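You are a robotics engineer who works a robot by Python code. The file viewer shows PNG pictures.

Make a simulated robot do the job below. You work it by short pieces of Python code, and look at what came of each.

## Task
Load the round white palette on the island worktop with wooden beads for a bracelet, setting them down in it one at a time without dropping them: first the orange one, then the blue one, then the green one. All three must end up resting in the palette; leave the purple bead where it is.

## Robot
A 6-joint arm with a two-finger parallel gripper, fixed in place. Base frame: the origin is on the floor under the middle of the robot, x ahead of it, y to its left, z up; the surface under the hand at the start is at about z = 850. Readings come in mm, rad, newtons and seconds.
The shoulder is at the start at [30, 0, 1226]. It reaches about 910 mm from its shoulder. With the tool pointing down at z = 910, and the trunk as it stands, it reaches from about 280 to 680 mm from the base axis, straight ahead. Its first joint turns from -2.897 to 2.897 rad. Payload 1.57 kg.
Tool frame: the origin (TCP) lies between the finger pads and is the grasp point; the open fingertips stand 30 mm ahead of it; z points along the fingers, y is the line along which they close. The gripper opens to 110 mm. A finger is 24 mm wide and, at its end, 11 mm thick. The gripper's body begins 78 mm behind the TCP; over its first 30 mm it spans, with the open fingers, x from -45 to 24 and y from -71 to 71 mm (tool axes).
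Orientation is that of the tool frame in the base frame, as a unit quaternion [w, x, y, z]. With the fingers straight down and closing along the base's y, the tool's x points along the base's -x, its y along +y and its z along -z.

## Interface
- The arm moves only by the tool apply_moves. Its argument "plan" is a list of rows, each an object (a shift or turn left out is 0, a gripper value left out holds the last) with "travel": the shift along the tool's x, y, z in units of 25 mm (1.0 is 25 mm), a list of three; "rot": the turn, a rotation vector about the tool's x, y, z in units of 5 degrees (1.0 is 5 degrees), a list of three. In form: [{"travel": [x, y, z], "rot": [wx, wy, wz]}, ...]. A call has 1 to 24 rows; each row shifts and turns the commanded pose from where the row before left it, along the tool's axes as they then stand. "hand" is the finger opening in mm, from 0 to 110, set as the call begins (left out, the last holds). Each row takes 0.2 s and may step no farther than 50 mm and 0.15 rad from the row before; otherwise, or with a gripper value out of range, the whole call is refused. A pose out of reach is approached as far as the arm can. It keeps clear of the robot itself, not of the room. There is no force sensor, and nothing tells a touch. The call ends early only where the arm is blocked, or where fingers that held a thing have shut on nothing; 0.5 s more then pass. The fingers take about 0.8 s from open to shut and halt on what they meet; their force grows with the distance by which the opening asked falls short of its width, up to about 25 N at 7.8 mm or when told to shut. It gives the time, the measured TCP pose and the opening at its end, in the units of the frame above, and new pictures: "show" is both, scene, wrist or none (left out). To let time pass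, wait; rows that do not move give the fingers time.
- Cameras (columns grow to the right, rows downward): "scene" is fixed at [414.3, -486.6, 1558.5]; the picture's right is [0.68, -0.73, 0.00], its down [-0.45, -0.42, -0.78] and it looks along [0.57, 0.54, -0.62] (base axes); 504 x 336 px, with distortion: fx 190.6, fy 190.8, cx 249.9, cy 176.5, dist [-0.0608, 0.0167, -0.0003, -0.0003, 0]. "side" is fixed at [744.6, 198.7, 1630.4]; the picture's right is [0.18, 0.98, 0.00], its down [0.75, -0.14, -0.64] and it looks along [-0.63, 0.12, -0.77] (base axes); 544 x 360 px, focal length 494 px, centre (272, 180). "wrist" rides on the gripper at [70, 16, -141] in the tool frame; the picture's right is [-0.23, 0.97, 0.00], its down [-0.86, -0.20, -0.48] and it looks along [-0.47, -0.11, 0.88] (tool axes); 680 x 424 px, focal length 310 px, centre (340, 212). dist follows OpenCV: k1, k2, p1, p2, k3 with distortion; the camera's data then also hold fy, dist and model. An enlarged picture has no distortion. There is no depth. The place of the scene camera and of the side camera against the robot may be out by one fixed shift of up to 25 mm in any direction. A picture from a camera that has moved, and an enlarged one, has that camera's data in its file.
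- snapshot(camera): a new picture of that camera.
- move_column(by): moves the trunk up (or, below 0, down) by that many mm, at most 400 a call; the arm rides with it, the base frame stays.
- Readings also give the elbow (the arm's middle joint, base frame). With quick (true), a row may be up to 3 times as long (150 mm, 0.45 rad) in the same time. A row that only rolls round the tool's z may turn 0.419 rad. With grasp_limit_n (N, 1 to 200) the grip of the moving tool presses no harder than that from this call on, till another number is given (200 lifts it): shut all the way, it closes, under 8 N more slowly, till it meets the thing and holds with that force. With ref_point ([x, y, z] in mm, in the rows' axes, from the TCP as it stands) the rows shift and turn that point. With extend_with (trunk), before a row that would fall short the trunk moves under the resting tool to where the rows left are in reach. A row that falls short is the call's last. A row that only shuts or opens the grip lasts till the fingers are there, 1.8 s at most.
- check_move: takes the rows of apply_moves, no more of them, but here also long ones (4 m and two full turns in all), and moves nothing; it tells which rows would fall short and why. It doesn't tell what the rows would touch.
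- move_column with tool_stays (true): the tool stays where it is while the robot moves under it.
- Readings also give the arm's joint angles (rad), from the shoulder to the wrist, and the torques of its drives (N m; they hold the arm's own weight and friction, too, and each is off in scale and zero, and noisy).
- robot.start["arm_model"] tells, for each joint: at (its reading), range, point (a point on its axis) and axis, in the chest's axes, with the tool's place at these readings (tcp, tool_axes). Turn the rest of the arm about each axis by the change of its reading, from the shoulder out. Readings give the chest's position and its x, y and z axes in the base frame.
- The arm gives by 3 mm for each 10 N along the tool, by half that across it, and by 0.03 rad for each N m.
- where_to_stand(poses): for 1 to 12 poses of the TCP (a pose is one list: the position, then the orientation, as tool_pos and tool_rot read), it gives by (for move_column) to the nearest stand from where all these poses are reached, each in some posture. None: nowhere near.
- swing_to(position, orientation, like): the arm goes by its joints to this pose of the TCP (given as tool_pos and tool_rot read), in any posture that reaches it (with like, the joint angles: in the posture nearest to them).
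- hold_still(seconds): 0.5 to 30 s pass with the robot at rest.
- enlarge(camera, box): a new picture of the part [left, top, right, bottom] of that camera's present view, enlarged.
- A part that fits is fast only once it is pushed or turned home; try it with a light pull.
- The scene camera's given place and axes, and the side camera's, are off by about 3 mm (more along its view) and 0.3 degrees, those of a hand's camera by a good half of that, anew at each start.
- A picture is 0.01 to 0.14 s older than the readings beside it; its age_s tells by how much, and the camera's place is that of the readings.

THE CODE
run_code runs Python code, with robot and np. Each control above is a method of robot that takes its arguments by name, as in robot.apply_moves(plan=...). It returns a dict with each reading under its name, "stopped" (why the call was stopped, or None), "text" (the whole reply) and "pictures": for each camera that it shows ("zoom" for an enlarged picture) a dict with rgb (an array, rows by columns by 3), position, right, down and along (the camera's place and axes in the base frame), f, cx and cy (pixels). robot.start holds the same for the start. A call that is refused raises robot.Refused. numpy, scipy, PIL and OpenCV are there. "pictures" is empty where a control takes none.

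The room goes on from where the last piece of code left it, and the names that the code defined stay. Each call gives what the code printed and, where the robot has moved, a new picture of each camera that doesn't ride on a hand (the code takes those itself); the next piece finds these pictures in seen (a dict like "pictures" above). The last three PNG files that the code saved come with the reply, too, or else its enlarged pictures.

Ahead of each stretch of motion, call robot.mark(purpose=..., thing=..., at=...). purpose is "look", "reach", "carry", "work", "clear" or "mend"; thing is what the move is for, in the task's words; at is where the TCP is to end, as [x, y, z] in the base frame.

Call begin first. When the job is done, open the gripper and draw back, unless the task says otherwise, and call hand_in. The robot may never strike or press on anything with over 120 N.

Request:
begin()

```text
The code runs in /workdir/runs/start0.
clock: 0.0
tool_pos: [145.0, 435.6, 1098.2]
tool_rot: [0.0, 0.001, 1.0, 0.0]
width: 110.1
joint angles: [-1.312, 0.459, 0.0, 1.813, -0.271, 1.014, 1.042]
joint torques: [-1.28, -15.95, -1.48, -6.69, -0.06, -0.03, 0.13]
elbow: [76.3, 176.6, 1518.6]
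trunk travel left (down, up): [-219.0, 371.0]
chest position: [1.2, -0.2, 1226.5]
chest axes: [[1.0, 0.0, 0.0], [0.0, 1.0, 0.0], [0.0, 0.0, 1.0]]
at 0 s; pictures: scene, side
```

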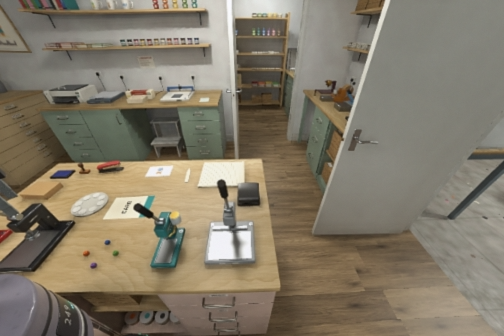

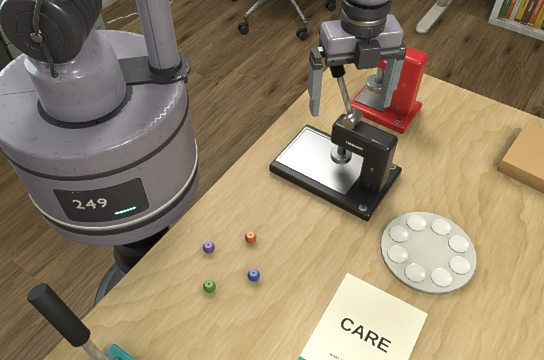

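```python
print(robot.start.keys())
print(robot.start['arm_model'])
for k,v in robot.start['pictures'].items():
    print(k,{a:b for a,b in v.items() if a!='rgb'})
from PIL import Image
r=robot.enlarge(camera='side',box=[180,210,290,310]); zb=r['pictures']['zoom']; print(r['text'], {a:b for a,b in zb.items() if a!='rgb'}, zb['rgb'].shape)
r=robot.enlarge(camera='side',box=[370,195,490,305]); zp=r['pictures']['zoom']
w=robot.snapshot(camera='wrist')['pictures']['wrist']
Image.fromarray(zb['rgb']).save('zb.png');Image.fromarray(zp['rgb']).save('zp.png');Image.fromarray(w['rgb']).save('w.png')
```

```text
dict_keys(['stopped', 'text', 'clock', 'tool_pos', 'tool_rot', 'width', 'joint angles', 'joint torques', 'elbow', 'trunk travel left (down, up)', 'chest position', 'chest axes', 'pictures', 'arm_model'])
{'at': [-1.31214, 0.45972, 0.0, 1.81392, -0.27088, 1.01421, 1.04126], 'range': [[-2.86234, 2.86234], [-1.46608, 2.05949], [0.0, 0.0], [0.03491, 2.56563], [-2.86234, 2.86234], [-2.86234, 2.86234], [-3.00197, 3.00197]], 'point': [[30.0, 0.0, -161.9], [30.0, 0.0, 0.0], [41.7, 44.2, 92.3], [77.3, 178.8, 291.4], [103.1, 276.4, 253.7], [145.2, 435.3, 114.5], [145.1, 435.3, 44.5]], 'axis': [[0.0, 0.0, -1.0], [-0.9667, 0.2557, 0.0], [0.0, 0.0, 0.0], [-0.9667, 0.2557, 0.0], [0.1951, 0.7377, -0.6463], [-0.7473, 0.4376, -0.5], [-0.0001, 0.0, -1.0]], 'slides': [False, False, False, False, False, False, False], 'tcp': [145.1, 435.4, -128.5], 'tool_axes': [[-1.0, 0.0002, 0.0001], [0.0002, 1.0, 0.0], [-0.0001, 0.0, -1.0]]}
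scene {'position': array([ 414.3, -486.6, 1558.5]), 'right': array([ 0.6842, -0.7293,  0.    ]), 'down': array([-0.4526, -0.4246, -0.7842]), 'along': array([ 0.5719,  0.5365, -0.6206]), 'f': 190.6, 'cx': 249.9, 'cy': 176.5, 'fy': 190.8, 'dist': array([-0.0608,  0.0167, -0.0003, -0.0003,  0.    ]), 'model': 'radial', 'age_s': 0.023}
wrist {'position': array([  75.9,  451.4, 1238.4]), 'right': array([2.278e-01, 9.737e-01, 4.000e-04]), 'down': array([ 0.8551, -0.2003,  0.4784]), 'along': array([ 0.4659, -0.1086, -0.8782]), 'f': 310.4, 'cx': 340.0, 'cy': 212.0, 'age_s': 0.035}
side {'position': array([ 744.6,  198.7, 1630.4]), 'right': array([0.1838, 0.983 , 0.    ]), 'down': array([ 0.7545, -0.1411, -0.641 ]), 'along': array([-0.6301,  0.1178, -0.7676]), 'f': 494.5, 'cx': 272.0, 'cy': 180.0, 'age_s': 0.035}
3.60 times; it has an f, cx and cy of its own {'position': array([ 744.6,  198.7, 1630.4]), 'right': array([0.1838, 0.983 , 0.    ]), 'down': array([ 0.7545, -0.1411, -0.641 ]), 'along': array([-0.6301,  0.1178, -0.7676]), 'f': 1780.4, 'cx': 405.2, 'cy': -108.0, 'age_s': 0.035} (360, 544, 3)
at 0 s; pictures: zb.png, zp.png, w.png
```

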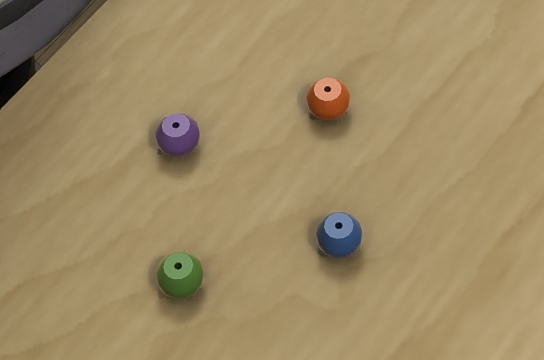

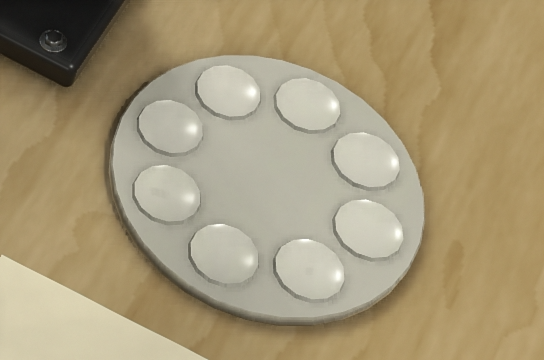

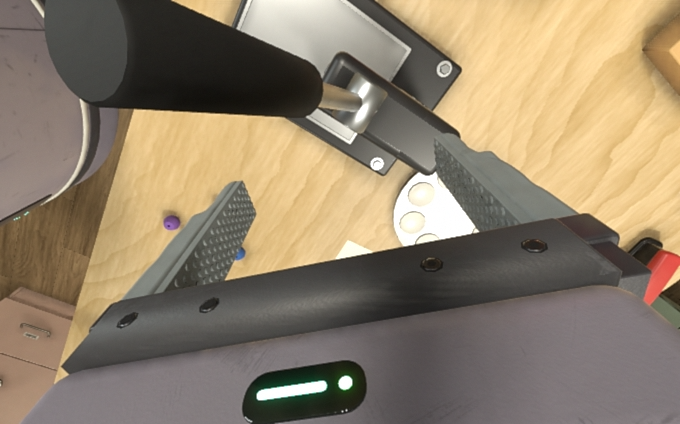

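```python
def Z(cam,box,name=None):
    r=robot.enlarge(camera=cam,box=box); p=r['pictures']['zoom']
    if name: Image.fromarray(p['rgb']).resize((p['rgb'].shape[1]*2,p['rgb'].shape[0]*2),Image.LANCZOS).save(name)
    print(cam,box,{a:b for a,b in p.items() if a!='rgb'}, p['rgb'].shape)
    return p
s1=Z('scene',[60,185,120,225],'s1.png')
s2=Z('scene',[70,230,130,275],'s2.png')
s3=Z('scene',[0,165,120,280],'s3.png')
```

```text
scene [60, 185, 120, 225] {'position': array([ 414.3, -486.6, 1558.5]), 'right': array([ 0.6842, -0.7293,  0.    ]), 'down': array([-0.4526, -0.4246, -0.7842]), 'along': array([ 0.5719,  0.5365, -0.6206]), 'f': 1454.3, 'cx': 1520.8, 'cy': -61.8, 'age_s': 0.023} (332, 504, 3)
scene [70, 230, 130, 275] {'position': array([ 414.3, -486.6, 1558.5]), 'right': array([ 0.6842, -0.7293,  0.    ]), 'down': array([-0.4526, -0.4246, -0.7842]), 'along': array([ 0.5719,  0.5365, -0.6206]), 'f': 1296.4, 'cx': 1314.4, 'cy': -373.5, 'age_s': 0.023} (332, 504, 3)
scene [0, 165, 120, 280] {'position': array([ 414.3, -486.6, 1558.5]), 'right': array([ 0.6842, -0.7293,  0.    ]), 'down': array([-0.4526, -0.4246, -0.7842]), 'along': array([ 0.5719,  0.5365, -0.6206]), 'f': 521.2, 'cx': 777.6, 'cy': 32.9, 'age_s': 0.023} (332, 504, 3)
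at 0 s; pictures: s1.png, s2.png, s3.png
```

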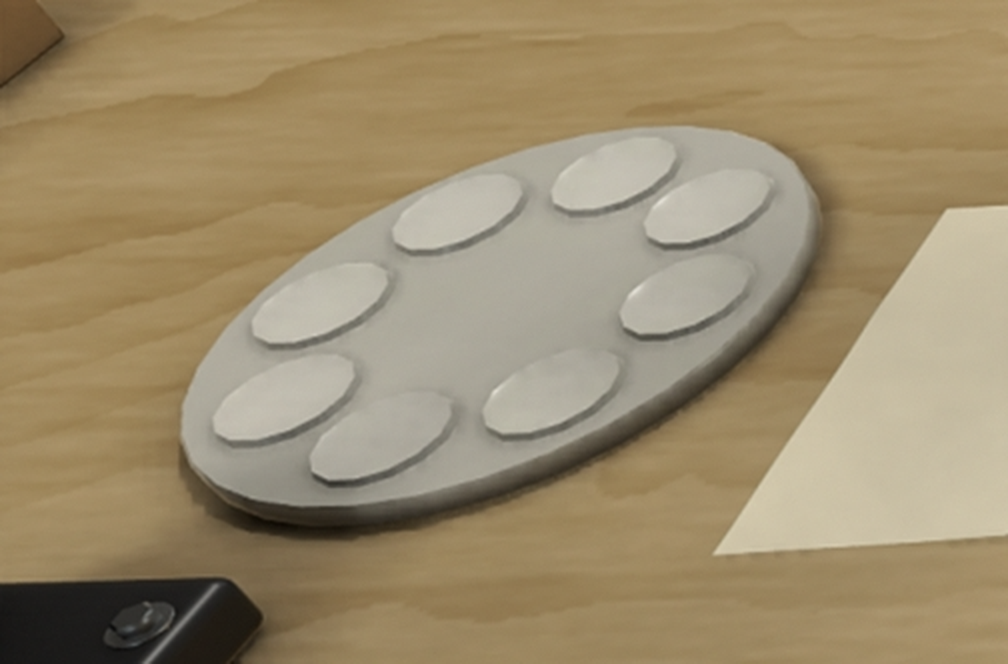

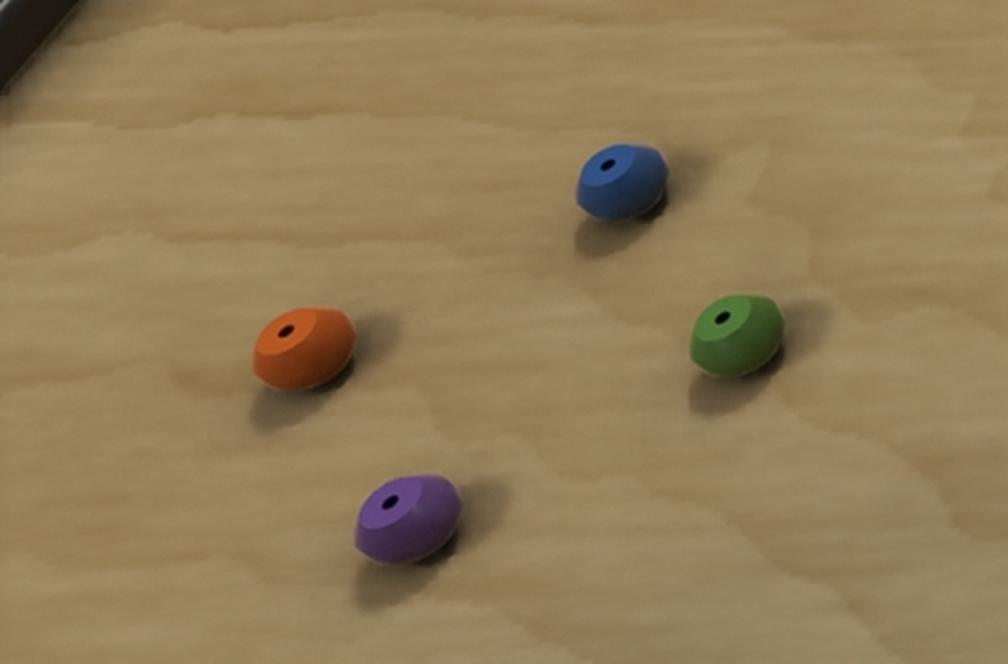

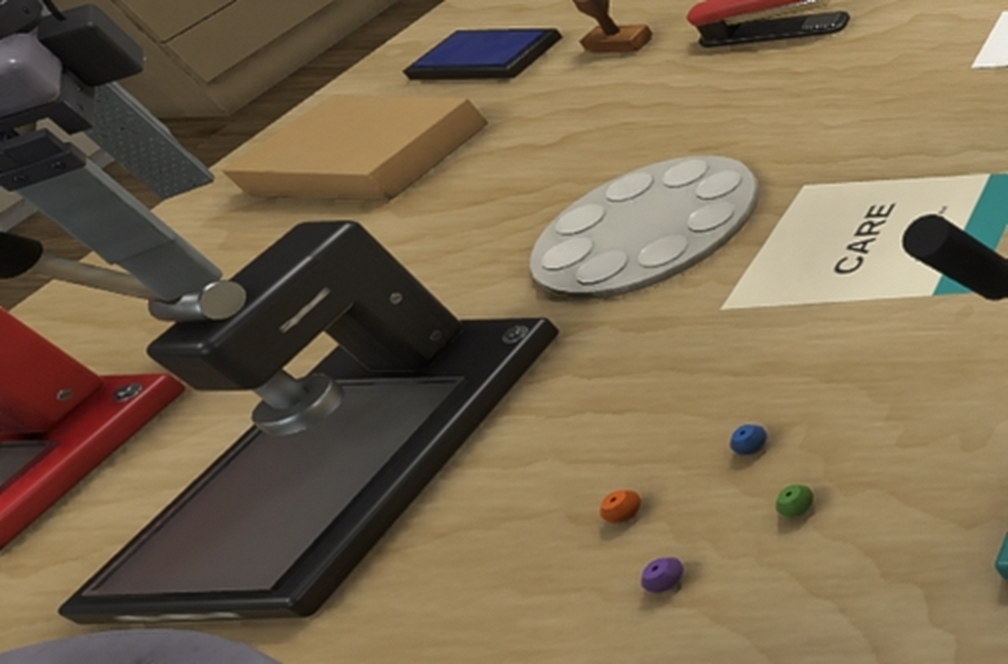

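```python
def ray(p,u,v):
    d=np.array(p['along'])+np.array(p['right'])*(u-p['cx'])/p['f']+np.array(p['down'])*(v-p['cy'])/p['f']
    return np.array(p['position'],float),d/np.linalg.norm(d)
def tri(rs):
    A=np.zeros((3,3));b=np.zeros(3)
    for o,d in rs:
        M=np.eye(3)-np.outer(d,d);A+=M;b+=M@o
    x=np.linalg.solve(A,b)
    return x.round(1),[round(float(np.linalg.norm(np.cross(x-o,d))),1) for o,d in rs]
def onz(p,u,v,z):
    o,d=ray(p,u,v);return (o+d*(z-o[2])/d[2]).round(1)
def proj(p,x):
    d=np.array(x)-p['position'];z=d@p['along']
    return np.array([p['cx']+p['f']*(d@p['right'])/z,p['cy']+p['f']*(d@p['down'])/z])
sd=dict(purple=(176,125),orange=(327.5,89),blue=(338.5,225.5),green=(178,266))
sc=dict(orange=(286,331),blue=(607.5,165),green=(722,318),purple=(390,502))
for k in sd:
    print(k,tri([ray(zb,*sd[k]),ray(s2,sc[k][0]/2,sc[k][1]/2)]))
print('purple wrist',tri([ray(zb,177.5,134),ray(w,171.5,222.5)]))
for u,v in [(228,91),(308,103),(366,159),(368,228),(309,268),(223,253),(167,193),(170,126)]:
    print(onz(zp,u,v,860))
w1=Z('wrist',[150,195,270,275],'w1.png')
w2=Z('wrist',[370,150,490,260],'w2.png')
d1=Z('side',[270,0,450,220],'d1.png')
```

```text
purple (array([251.2, 174.4, 872.7]), [0.4, 0.4])
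orange (array([243.9, 252.1, 872.6]), [0.5, 0.5])
blue (array([321.7, 245.2, 872.4]), [0.3, 0.3])
green (array([328.9, 167.3, 872.5]), [0.2, 0.2])
purple wrist (array([242.1, 170.6, 856.2]), [4.5, 4.5])
[266.3 566.5 860. ]
[282.7 608.6 860. ]
[324.3 625.4 860. ]
[365.9 607.9 860. ]
[382.9 566.7 860. ]
[365.9 525.  860. ]
[324.9 508.3 860. ]
[283.1 525.1 860. ]
wrist [150, 195, 270, 275] {'position': array([  75.9,  451.4, 1238.4]), 'right': array([2.278e-01, 9.737e-01, 4.000e-04]), 'down': array([ 0.8551, -0.2003,  0.4784]), 'along': array([ 0.4659, -0.1086, -0.8782]), 'f': 1645.2, 'cx': 1029.0, 'cy': 90.1, 'age_s': 0.035} (424, 680, 3)
wrist [370, 150, 490, 260] {'position': array([  75.9,  451.4, 1238.4]), 'right': array([2.278e-01, 9.737e-01, 4.000e-04]), 'down': array([ 0.8551, -0.2003,  0.4784]), 'along': array([ 0.4659, -0.1086, -0.8782]), 'f': 1196.5, 'cx': -6.9, 'cy': 239.0, 'age_s': 0.035} (424, 680, 3)
side [270, 0, 450, 220] {'position': array([ 744.6,  198.7, 1630.4]), 'right': array([0.1838, 0.983 , 0.    ]), 'down': array([ 0.7545, -0.1411, -0.641 ]), 'along': array([-0.6301,  0.1178, -0.7676]), 'f': 809.3, 'cx': 128.0, 'cy': 294.5, 'age_s': 0.035} (360, 544, 3)
at 0 s; pictures: w1.png, w2.png, d1.png
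```

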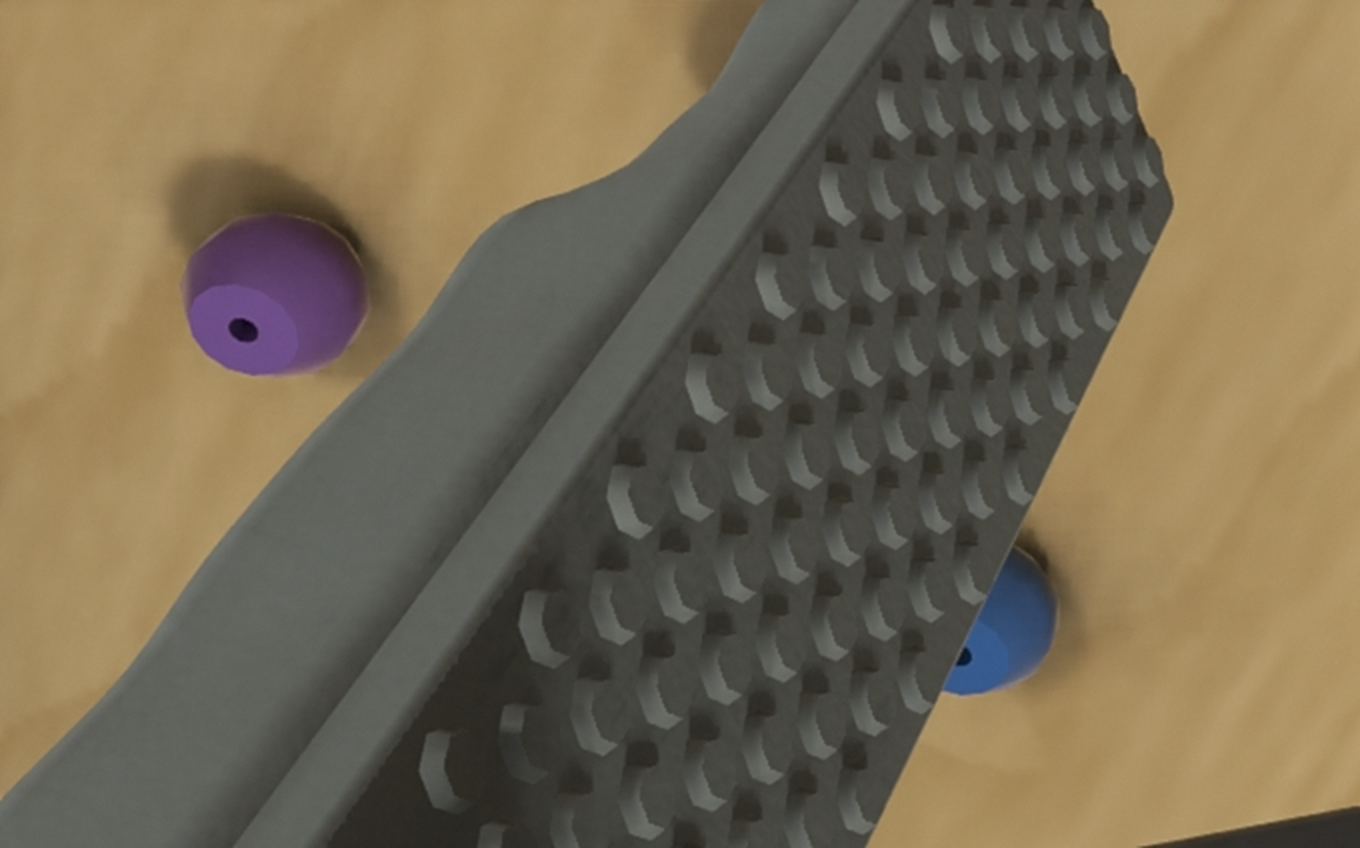

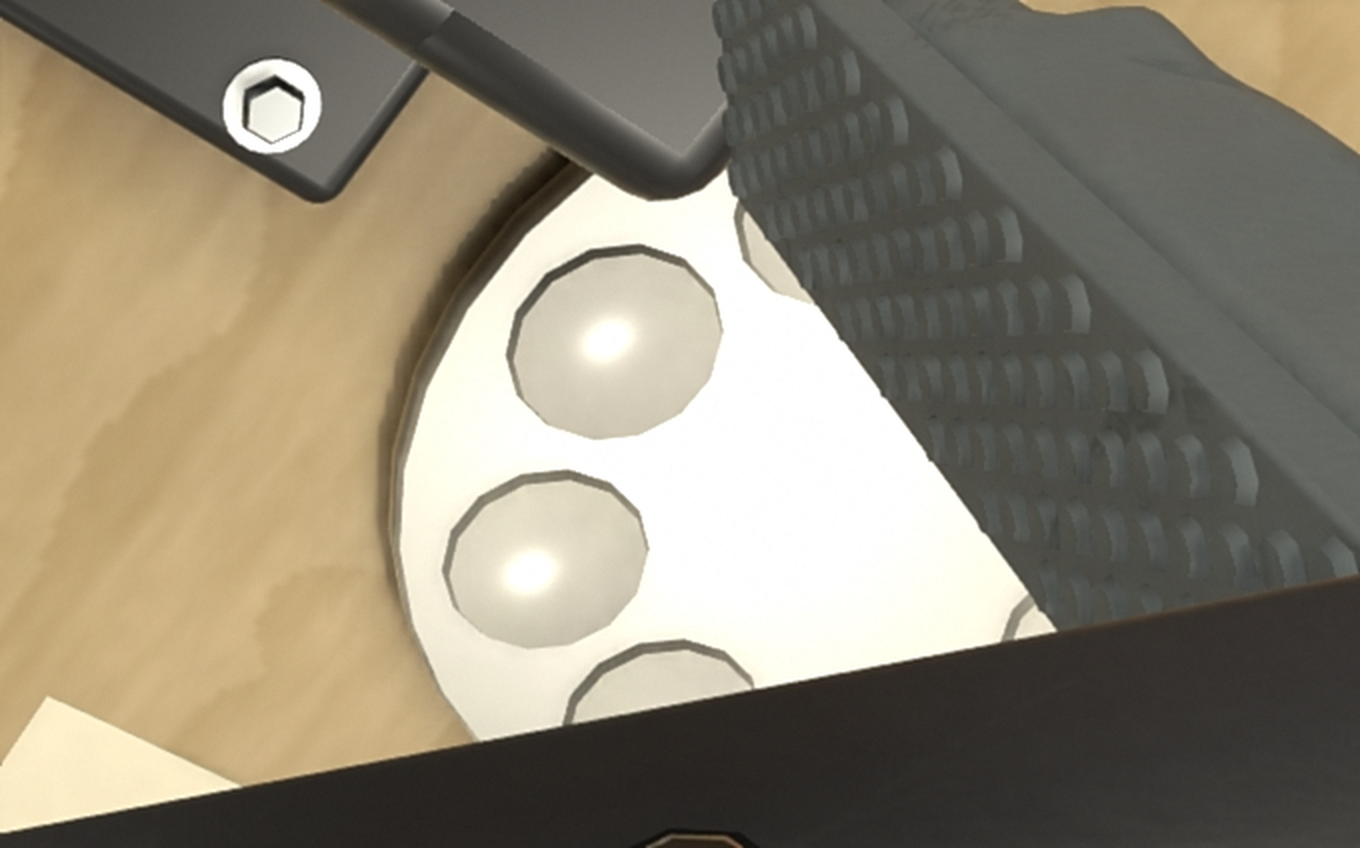

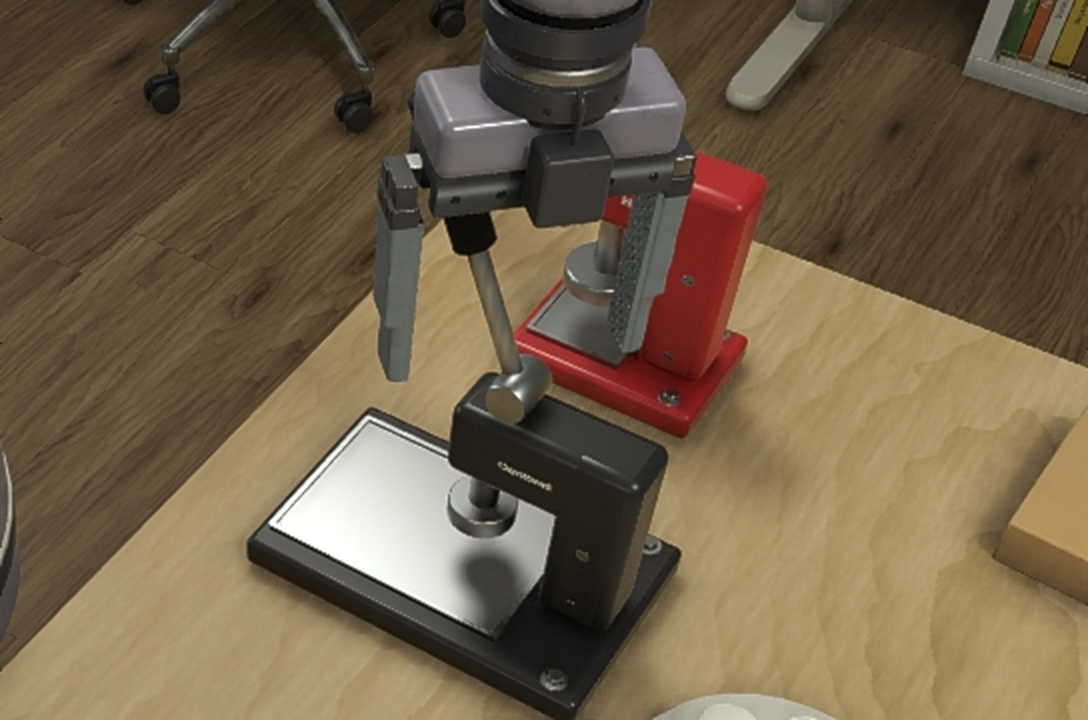

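```python
from scipy.optimize import least_squares
wells_side=[(228,91),(308,103),(366,159),(368,228),(309,268),(223,253),(167,193),(170,126)]
for u,v in wells_side:
    X=onz(zp,u,v,862);print(X,proj(s1,X)*2)
print('bolt',tri([ray(d1,554/2,678/2),ray(s1,140/2,620/2)]), tri([ray(zp,53,40),ray(s1,140/2,620/2)]))
print('paper corner',tri([ray(zp,2,256),ray(s1,714/2,554/2)]))
print('pivot end',tri([ray(d1,505/2,403/2),ray(s3,224/2,300/2)]))
print('rod top',tri([ray(d1,477/2,252/2),ray(s3,40/2,260/2)]))
s4=Z('scene',[0,150,60,240],'s4.png')
d2=Z('side',[295,40,415,130],'d2.png')
```

```text
[267.5 565.5 862. ] [276.42339198 405.11447707]
[283.9 607.5 862. ] [310.07333457 309.49079854]
[325.4 624.3 862. ] [449.62694631 217.85800203]
[366.9 606.8 862. ] [607.82374588 179.62469691]
[383.8 565.8 862. ] [700.31867886 212.42595626]
[366.9 524.1 862. ] [679.01330082 301.63212218]
[326.  507.5 862. ] [545.16266383 397.88177861]
[284.3 524.3 862. ] [372.25793962 444.4062187 ]
bolt (array([226.2, 470.7, 878.9]), [0.8, 0.8]) (array([226.2, 470.8, 878.8]), [0.8, 0.8])
paper corner (array([343. , 409.5, 853.8]), [0.3, 0.3])
pivot end (array([ 137.8,  450.1, 1016.3]), [1.9, 1.9])
rod top (array([ 105.2,  434.8, 1095.2]), [2.5, 2.5])
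scene [0, 150, 60, 240] {'position': array([ 414.3, -486.6, 1558.5]), 'right': array([ 0.6842, -0.7293,  0.    ]), 'down': array([-0.4526, -0.4246, -0.7842]), 'along': array([ 0.5719,  0.5365, -0.6206]), 'f': 665.3, 'cx': 992.6, 'cy': 97.3, 'age_s': 0.023} (332, 504, 3)
side [295, 40, 415, 130] {'position': array([ 744.6,  198.7, 1630.4]), 'right': array([0.1838, 0.983 , 0.    ]), 'down': array([ 0.7545, -0.1411, -0.641 ]), 'along': array([-0.6301,  0.1178, -0.7676]), 'f': 1978.2, 'cx': -60.0, 'cy': 560.0, 'age_s': 0.035} (360, 544, 3)
at 0 s; pictures: s4.png, d2.png
```

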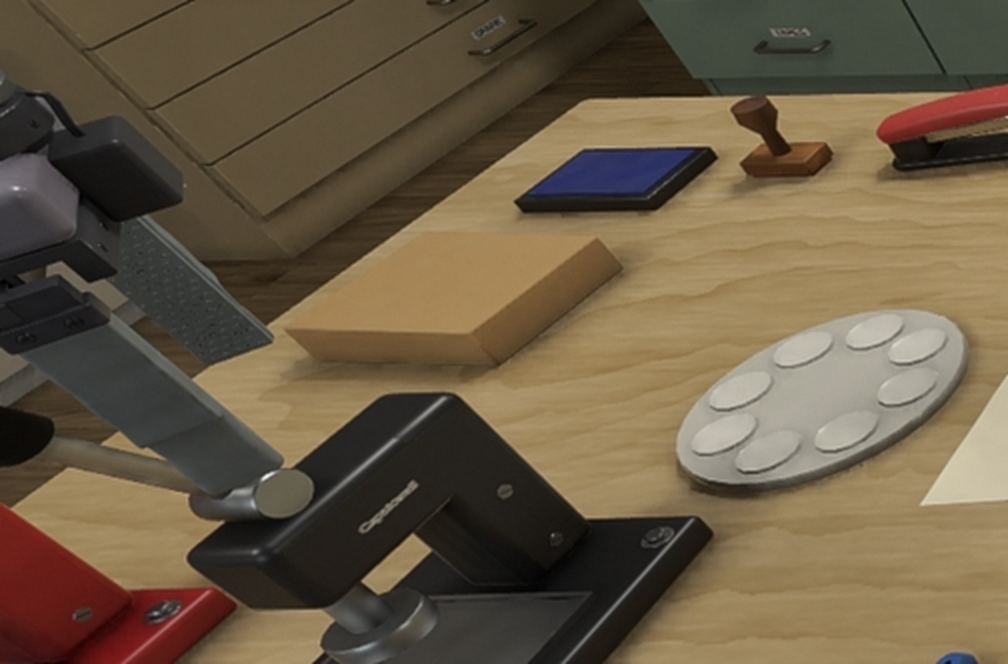

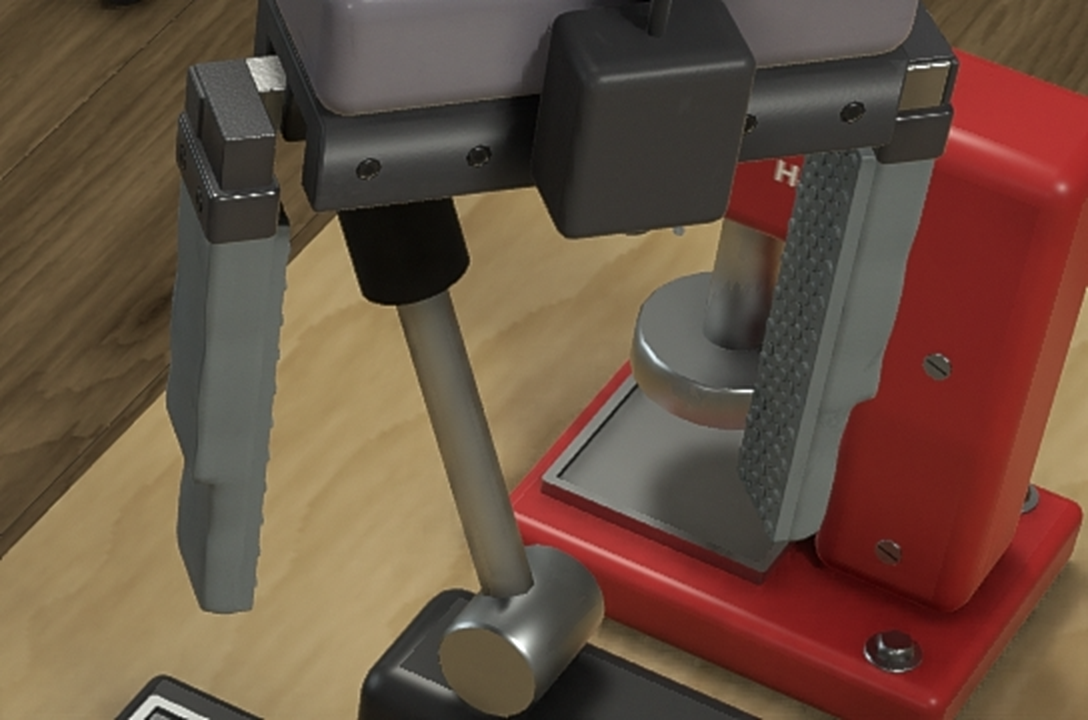

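```python
wl_sc=[(285,399),(320,303),(458,212),(614,174),(708,206),(686,295),(551,391),(381,437)]
W=[tri([ray(zp,*a),ray(s1,b[0]/2,b[1]/2)]) for a,b in zip(wells_side,wl_sc)]
for x in W:print(x)
obs=[((251.2,174.4,872.7),ray(w1,243/2,329/2)),((321.7,245.2,872.4),ray(w1,960/2,657/2)),((226.2,470.7,878.9),ray(w2,273/2,113/2)),((343,409.5,853.8),ray(w2,48/2,696/2)),
 (W[7][0],ray(w2,616/2,344/2)),(W[6][0],ray(w2,547/2,562/2))]
def res(s): return np.concatenate([np.cross(np.array(P)+s-o,d) for P,(o,d) in obs])
so=least_squares(res,[0,0,0]);print(so.x,res(so.x).round(1))
sh=so.x
# fingertip check
for y in (-55,55):
  for x in (-12,12):
    X=np.array([145+x,435.6+y,1098.2-30])
    print(x,y,proj(d2,X-sh)*2,proj(s4,X-sh)*2)
# lever: pivot centre and rod top, handle end
print(tri([ray(w,365,103),(ray(d2,520/2,625/2)[0]+sh,ray(d2,520/2,625/2)[1])]))
print(tri([ray(w,312,93),(ray(d2,418/2,275/2)[0]+sh,ray(d2,418/2,275/2)[1]),(ray(s4,40/2,442/2)[0]+sh,ray(s4,40/2,442/2)[1])]))
for z in range(1130,1200,10): print(onz(w,88,38,z))
```

```text
(array([269.7, 564. , 864.3]), [0.7, 0.7])
(array([286.5, 605.6, 864.6]), [0.9, 0.9])
(array([327.7, 622.4, 864.5]), [0.8, 0.8])
(array([368.8, 605.1, 864.5]), [0.6, 0.6])
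(array([386. , 564. , 864.8]), [0.8, 0.8])
(array([368.9, 522.6, 864.6]), [0.7, 0.7])
(array([327.9, 506.1, 864.7]), [0.5, 0.5])
(array([286.7, 522.8, 864.7]), [0.7, 0.7])
[-11.69299267  -5.09166782  -3.31092756] [ 0.1  0.3 -0.2  0.1 -0.3  0.3  0.5  0.2  0.2 -0.2 -0.1 -0.1 -0.1 -0.
 -0.1 -0.3 -0.1 -0.2]
-12 -55 [231.00301746 543.66484423] [212.6537685  483.05772047]
12 -55 [258.9673909  620.97920337] [285.98283344 453.81937968]
-12 55 [733.6896245  479.60337582] [209.48666943 365.77470199]
12 55 [770.40928498 554.53452154] [276.59581679 341.37878756]
(array([ 114.5,  458. , 1014.8]), [2.1, 2.1])
(array([  90.6,  432.5, 1093.3]), [2.9, 4.3, 3.1])
[  57.1  377.  1130. ]
[  58.9  383.9 1140. ]
[  60.6  390.7 1150. ]
[  62.3  397.6 1160. ]
[  64.1  404.5 1170. ]
[  65.8  411.3 1180. ]
[  67.5  418.2 1190. ]
at 0 s; pictures: none, as the robot has not moved
```

```python
from scipy.spatial.transform import Rotation as Rot, Slerp
def S(p):
    q=dict(p);q['position']=np.array(p['position'])+sh;return q
side0=robot.start['pictures']['side']
print('press top corner',tri([ray(S(d1),634/2,487/2),ray(S(s4),446/2,398/2)]))
print('press top far corner',onz(S(d1),664/2,450/2,1000),'front',onz(S(d1),457/2,405/2,1000))
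print('teal lever end',tri([ray(S(side0),39,292),ray(S(s3),925/2,236/2)]))
B={k:tri([ray(S(zb),*sd[k]),ray(S(s2),sc[k][0]/2,sc[k][1]/2)])[0] for k in sd};print(B)
WL=[x[0]+sh for x in W];print(np.round(WL,1))
print('bead dia',44/zb['f']*((B['orange']-S(zb)['position'])@zb['along']))
R0=np.array([[-1,0,0],[0,1,0],[0,0,-1.]])
def RY(deg): return Rot.from_euler('z',deg,degrees=True)*Rot.from_matrix(R0)
def q2R(q): return Rot.from_quat([q[1],q[2],q[3],q[0]])
def rows_for(p,R,poses):
    rows=[]
    for p2,R2 in poses:
        rows.append(dict(travel=(R.inv().apply(np.array(p2)-p)/25).tolist(),rot=(np.degrees((R.inv()*R2).as_rotvec())/5).tolist()))
        p,R=np.array(p2,float),R2
    return rows
def bez(P,t):
    P=[np.array(x,float) for x in P]
    while len(P)>1:P=[a+(b-a)*t for a,b in zip(P,P[1:])]
    return P[0]
def curve(P,step=40):
    pts=np.array([bez(P,t) for t in np.linspace(0,1,400)])
    s=np.r_[0,np.cumsum(np.linalg.norm(np.diff(pts,axis=0),axis=1))]
    n=int(np.ceil(s[-1]/step))+2
    wts=np.array([min(1,(i+1)/3,(n-i)/3) for i in range(n)]);f=np.cumsum(wts)/wts.sum()
    return [np.array([np.interp(x*s[-1],s,pts[:,j]) for j in range(3)]) for x in f],f
cp=np.array(robot.start['tool_pos']);cR=q2R(robot.start['tool_rot'])
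o=B['orange']
pts,f=curve([cp,(230,395,1105),(o[0],o[1],1090),(o[0],o[1],925)])
ss=lambda x:(lambda t:t*t*(3-2*t))(np.clip(x,0,1))
poses=[(p,RY(45*ss((x-0.12)/0.8))) for p,x in zip(pts,f)]
for p,R in poses:print(p.round(0),(p+R.apply([70,16,-141])).round(0))
rows=rows_for(cp,cR,poses)
print(max(np.linalg.norm(r['rot'])*5 for r in rows))
ext=[((o[0],o[1],884),RY(45)),((WL[4][0],WL[4][1],940),RY(45)),((WL[4][0],WL[4][1],892),RY(45)),((*B['blue'][:2],884),RY(45)),((*WL[5][:2],892),RY(45)),((*B['green'][:2],884),RY(45)),((*WL[6][:2],892),RY(45))]
print(robot.check_move(plan=rows_for(cp,cR,poses+ext))['text'])
```

```text
press top corner (array([183.9, 501.9, 996.6]), [1.0, 1.0])
press top far corner [ 162.1  526.  1000. ] front [ 107.3  424.6 1000. ]
teal lever end (array([ 448.3,   -2.8, 1151.9]), [0.4, 0.4])
{'purple': array([239.5, 169.3, 869.4]), 'orange': array([232.2, 247. , 869.3]), 'blue': array([310. , 240.1, 869. ]), 'green': array([317.2, 162.2, 869.2])}
[[258.  558.9 861. ]
 [274.8 600.5 861.3]
 [316.  617.3 861.2]
 [357.1 600.  861.2]
 [374.3 558.9 861.5]
 [357.2 517.5 861.3]
 [316.2 501.  861.4]
 [275.  517.7 861.4]]
bead dia 22.327798413157883
[ 155.  430. 1099.] [  85.  446. 1240.]
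[ 174.  415. 1099.] [ 104.  431. 1240.]
[ 196.  387. 1097.] [ 125.  401. 1238.]
[ 211.  356. 1089.] [ 139.  362. 1230.]
[ 221.  325. 1075.] [ 149.  320. 1216.]
[ 227.  296. 1054.] [ 157.  281. 1195.]
[ 230.  274. 1027.] [ 163.  247. 1168.]
[232. 258. 995.] [ 168.  224. 1136.]
[232. 250. 961.] [ 171.  212. 1102.]
[232. 247. 937.] [ 171.  209. 1078.]
[232. 247. 925.] [ 171.  209. 1066.]
9.291280864197532
every row is in reach
at 0 s; pictures: scene, side
```

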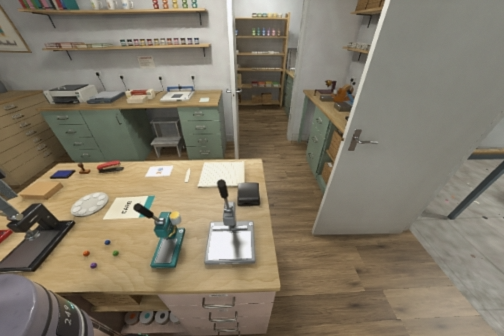

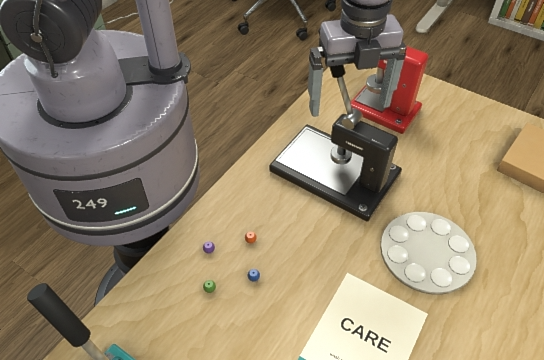

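```python
YAW=35
pts,f=curve([cp,(230,395,1105),(o[0],o[1],1090),(o[0],o[1],925)],38)
poses=[(p,RY(YAW*ss((x-0.12)/0.8))) for p,x in zip(pts,f)]
def go(poses,**kw):
    global cp,cR,last
    r=robot.apply_moves(plan=rows_for(cp,cR,poses),**kw)
    cp,cR=np.array(poses[-1][0],float),poses[-1][1];last=r
    print(r['stopped'],'cmd',cp.round(1),'meas',r['tool_pos'],'rot err deg',np.degrees((q2R(r['tool_rot'])*cR.inv()).as_rotvec()).round(2),'w',r['width'],'tq',r['joint torques'],'t',r['clock'])
    return r
robot.mark(purpose='reach',thing='orange bead',at=[float(o[0]),float(o[1]),885])
r=go(poses,hand=46,show='wrist')
print(r['text'])
w=r['pictures']['wrist'];Image.fromarray(w['rgb']).save('w.png')
c=proj(w,o);print(c)
wz=Z('wrist',[int(c[0]-80),int(c[1]-50),int(c[0]+80),int(c[1]+50)],'wz.png')
for k in B:print(k,proj(w,B[k]))
```

```text
None cmd [232.2 247.  925. ] meas [232.1, 247.3, 923.8] rot err deg [-0.14  0.07  0.02] w 46.2 tq [-1.31, -14.82, -1.02, -2.48, -0.11, -0.04, 0.1] t 2.6
clock: 2.6
tool_pos: [232.1, 247.3, 923.8]
tool_rot: [-0.001, -0.301, 0.954, -0.001]
width: 46.2
joint angles: [-0.883, 0.66, 0.0, 2.342, -0.04, 0.162, 0.23]
joint torques: [-1.31, -14.82, -1.02, -2.48, -0.11, -0.04, 0.1]
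elbow: [182.4, 185.1, 1473.5]
joints allow a turn about the tool's z of: [2.793, -3.316]
trunk travel left (down, up): [-219.0, 371.0]
chest position: [1.2, -0.1, 1226.5]
chest axes: [[1.0, 0.0, 0.0], [0.0, 1.0, -0.0001], [0.0, 0.0001, 1.0]]
[343.55883509 163.70602918]
wrist [263, 113, 423, 213] {'position': array([ 167.8,  219.1, 1065. ]), 'right': array([-0.3735,  0.9276, -0.0027]), 'down': array([0.8143, 0.3292, 0.4782]), 'along': array([ 0.4444,  0.1764, -0.8782]), 'f': 1316.1, 'cx': 327.3, 'cy': 419.8, 'age_s': 0.031} (424, 680, 3)
purple [224.59433141 129.89010863]
orange [343.55883509 163.70602918]
blue [297.01232874 249.63294152]
green [193.0949983  224.63498513]
at 3 s; pictures: scene, side, w.png, wz.png
```

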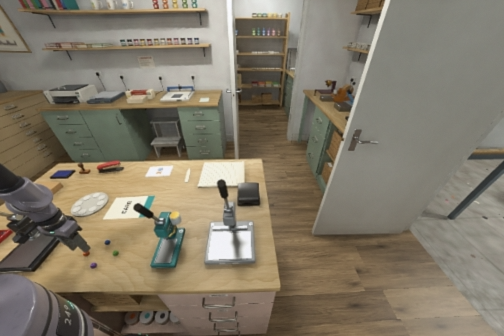

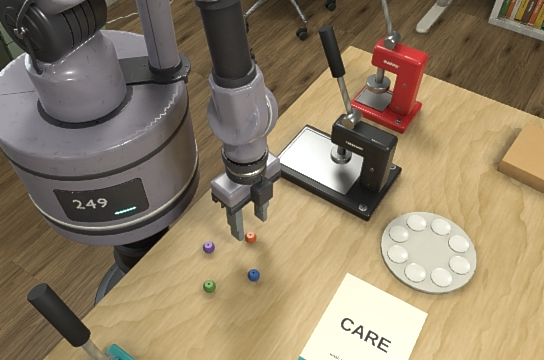

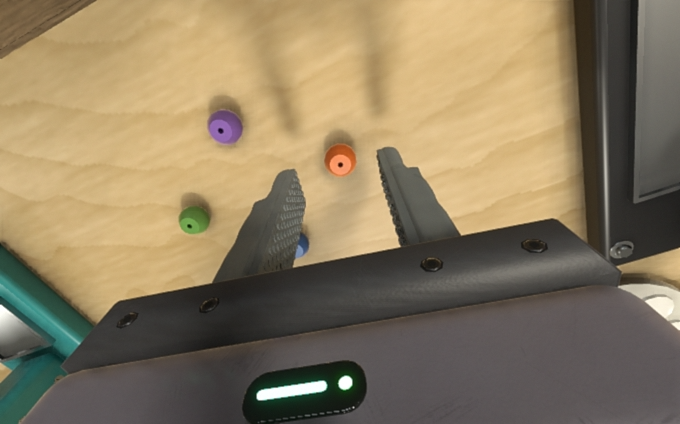

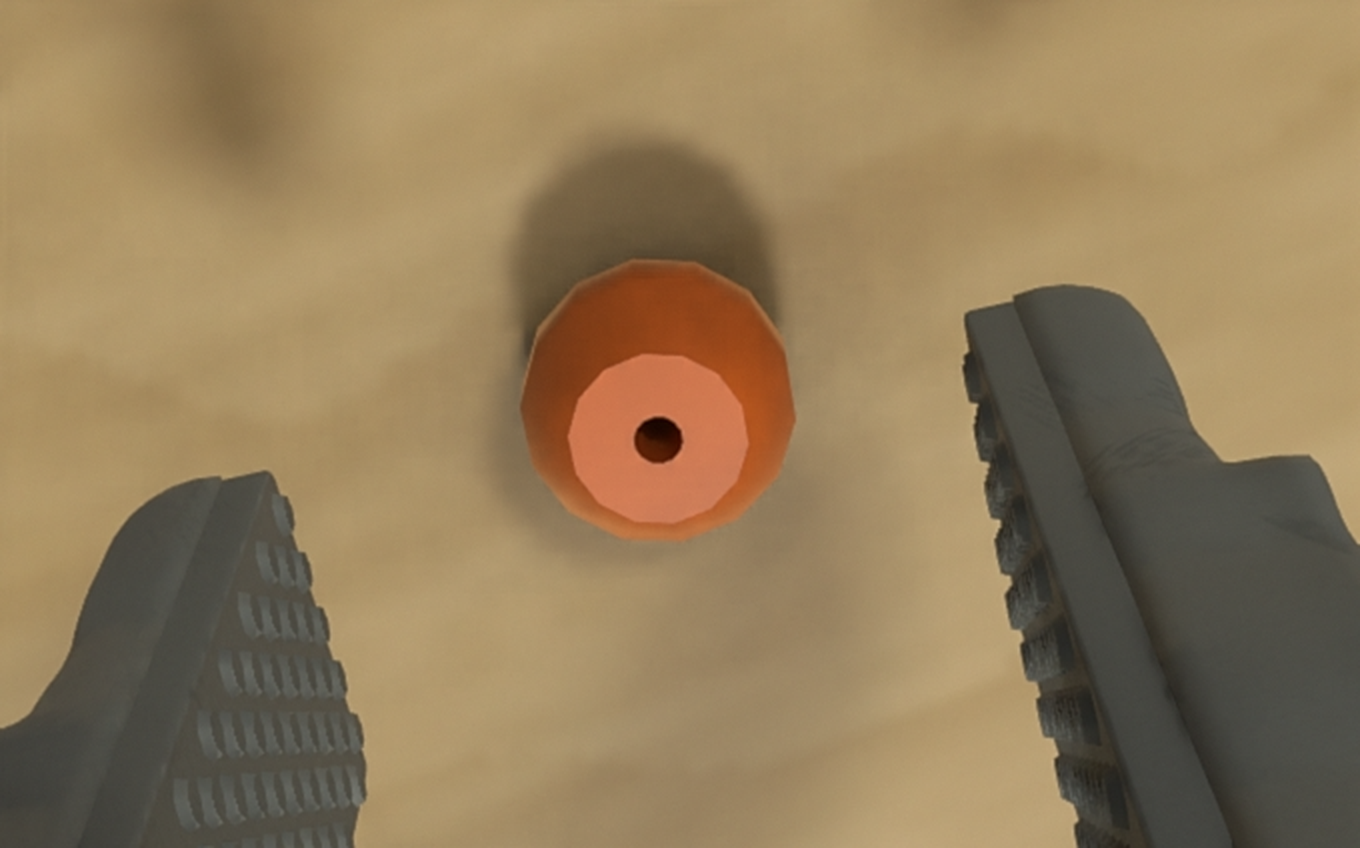

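```python
tp=np.array(last['tool_pos']);tR=q2R(last['tool_rot'])
for y in(-23.1,23.1):
    print('pred',proj(wz,tp+tR.apply([12,y,30]))*2)
for u,v in[(268,470),(966,312)]:
    print('tip in tool',tR.inv().apply(onz(wz,u/2,v/2,tp[2]-30)-tp).round(1))
X=onz(wz,658/2,440/2,869.2);print('orange',X,tR.inv().apply(X-tp).round(1))
print('purple',onz(w,221,131,869.2),'green',onz(w,190,226.5,869.2))
print('purple two wrist views',tri([ray(w,221,131),ray(w1,243/2,329/2)]))
d3=Z('side',[205,190,295,250],'d3.png')
s5=Z('scene',[60,228,105,262],'s5.png')
for y in(-23.1,23.1):
  for x in (-12,12):
    P=tp+tR.apply([x,y,30]);print(x,y,proj(S(d3),P)*2,proj(S(s5),P)*2)
```

```text
pred [324.5650874  461.71078265]
pred [989.08426742 313.57196457]
tip in tool [ 12.3 -27.1  30.1]
tip in tool [12.5 21.7 30. ]
orange [233.8 245.4 869.2] [-0.4 -2.5 54.6]
purple [241.1 167.3 869.2] green [319.7 160.3 869.2]
purple two wrist views (array([241.7, 166.2, 865.4]), [0.8, 0.8])
side [205, 190, 295, 250] {'position': array([ 744.6,  198.7, 1630.4]), 'right': array([0.1838, 0.983 , 0.    ]), 'down': array([ 0.7545, -0.1411, -0.641 ]), 'along': array([-0.6301,  0.1178, -0.7676]), 'f': 2967.3, 'cx': 404.0, 'cy': -60.0, 'age_s': 0.032} (360, 544, 3)
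scene [60, 228, 105, 262] {'position': array([ 414.3, -486.6, 1558.5]), 'right': array([ 0.6842, -0.7293,  0.    ]), 'down': array([-0.4526, -0.4246, -0.7842]), 'along': array([ 0.5719,  0.5365, -0.6206]), 'f': 1717.9, 'cx': 1828.7, 'cy': -480.3, 'age_s': 0.019} (332, 504, 3)
-12 -23.1 [487.40882687 588.33950698] [629.84393058 367.3105579 ]
12 -23.1 [375.58313972 492.5030608 ] [532.04836449 475.25292528]
-12 23.1 [710.54293143 402.72931874] [433.70094086 338.65338973]
12 23.1 [598.69594331 311.35761849] [331.41408529 445.03977026]
at 3 s; pictures: d3.png, s5.png
```

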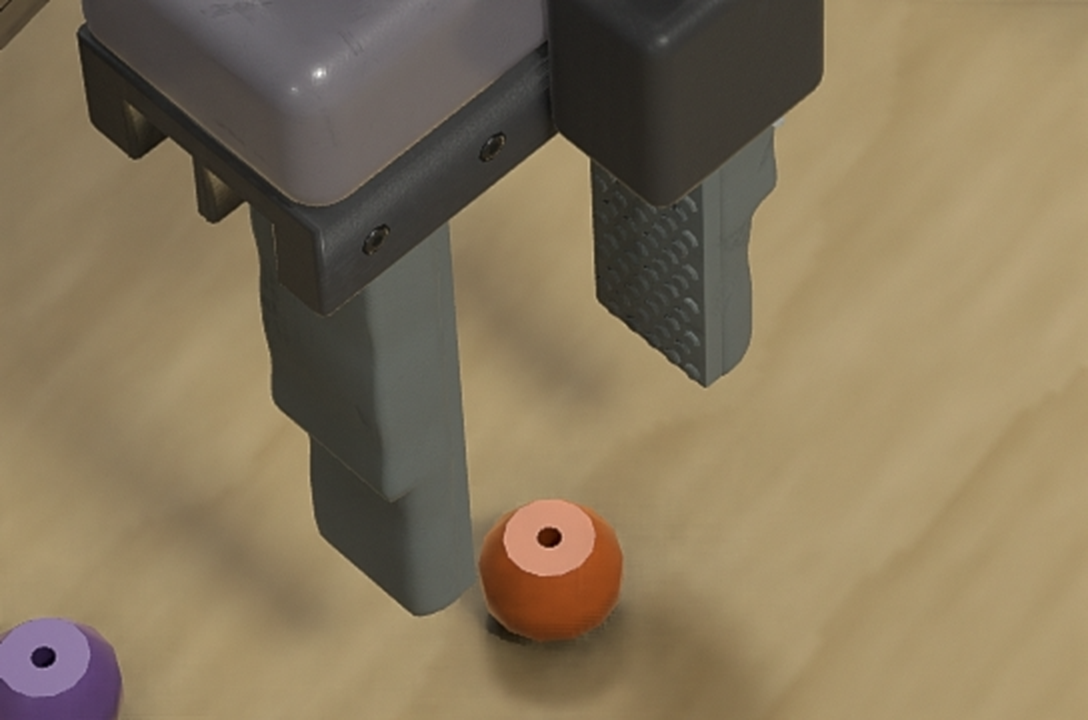

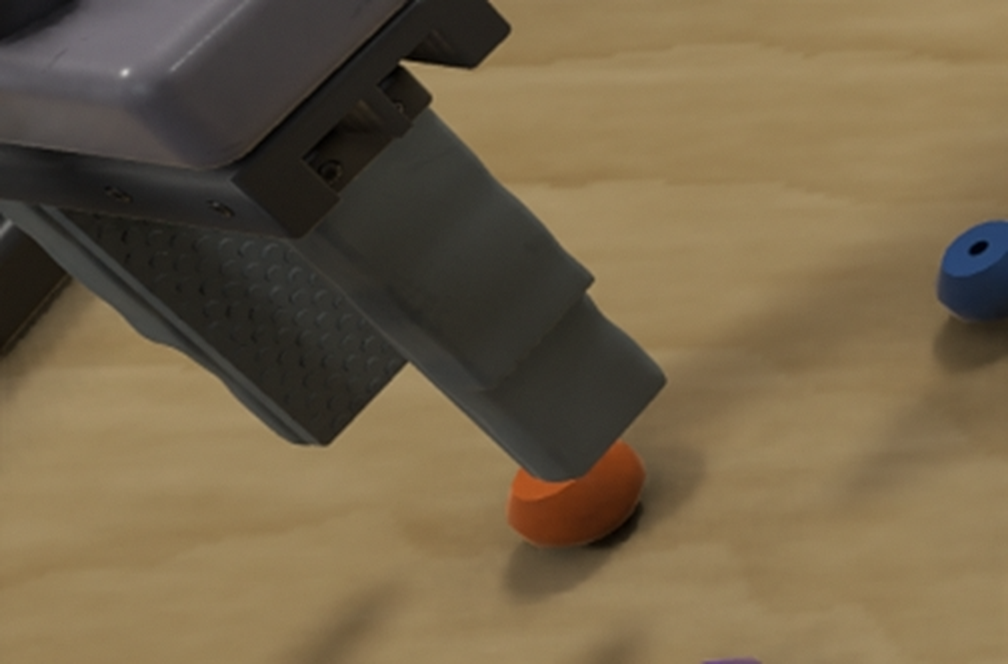

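```python
print(tri([ray(S(d3),598/2,298/2),ray(S(s5),326/2,445/2)]), tp+tR.apply([12,24.4,30]))
Rg=RY(YAW)
g=np.array([232.8,247.4,885.3])
r=go([(cp+(g-cp)*t,Rg) for t in (0.35,0.75,0.95,1)])
r=go([(cp,Rg)],hand=0,grasp_limit_n=12,show='wrist')
gp=np.array(r['tool_pos'])
wz=Z('wrist',[260,145,420,245],'wz.png')
X=None
d3=Z('side',[205,205,295,265],'d3.png')
```

```text
(array([208. , 259.2, 895. ]), [0.6, 0.6]) [208.23063807 260.31983274 893.79837477]
None cmd [232.8 247.4 885.3] meas [231.9, 248.2, 883.3] rot err deg [0.   0.   0.02] w 46.2 tq [-0.95, -15.84, -1.53, -1.73, -0.08, -0.07, 0.09] t 3.7
None cmd [232.8 247.4 885.3] meas [231.8, 248.0, 883.4] rot err deg [0.   0.   0.02] w 20.7 tq [-1.58, -15.48, -1.12, -2.03, -0.02, -0.03, 0.1] t 6.0
wrist [260, 145, 420, 245] {'position': array([ 166. ,  221.3, 1025.3]), 'right': array([-3.738e-01,  9.275e-01,  8.000e-04]), 'down': array([0.8145, 0.3278, 0.4787]), 'along': array([ 0.4436,  0.1795, -0.878 ]), 'f': 1316.1, 'cx': 340.0, 'cy': 284.1, 'age_s': 0.037} (424, 680, 3)
side [205, 205, 295, 265] {'position': array([ 744.6,  198.7, 1630.4]), 'right': array([0.1838, 0.983 , 0.    ]), 'down': array([ 0.7545, -0.1411, -0.641 ]), 'along': array([-0.6301,  0.1178, -0.7676]), 'f': 2967.3, 'cx': 404.0, 'cy': -150.0, 'age_s': 0.038} (360, 544, 3)
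at 6 s; pictures: scene, side, wz.png, d3.png
```

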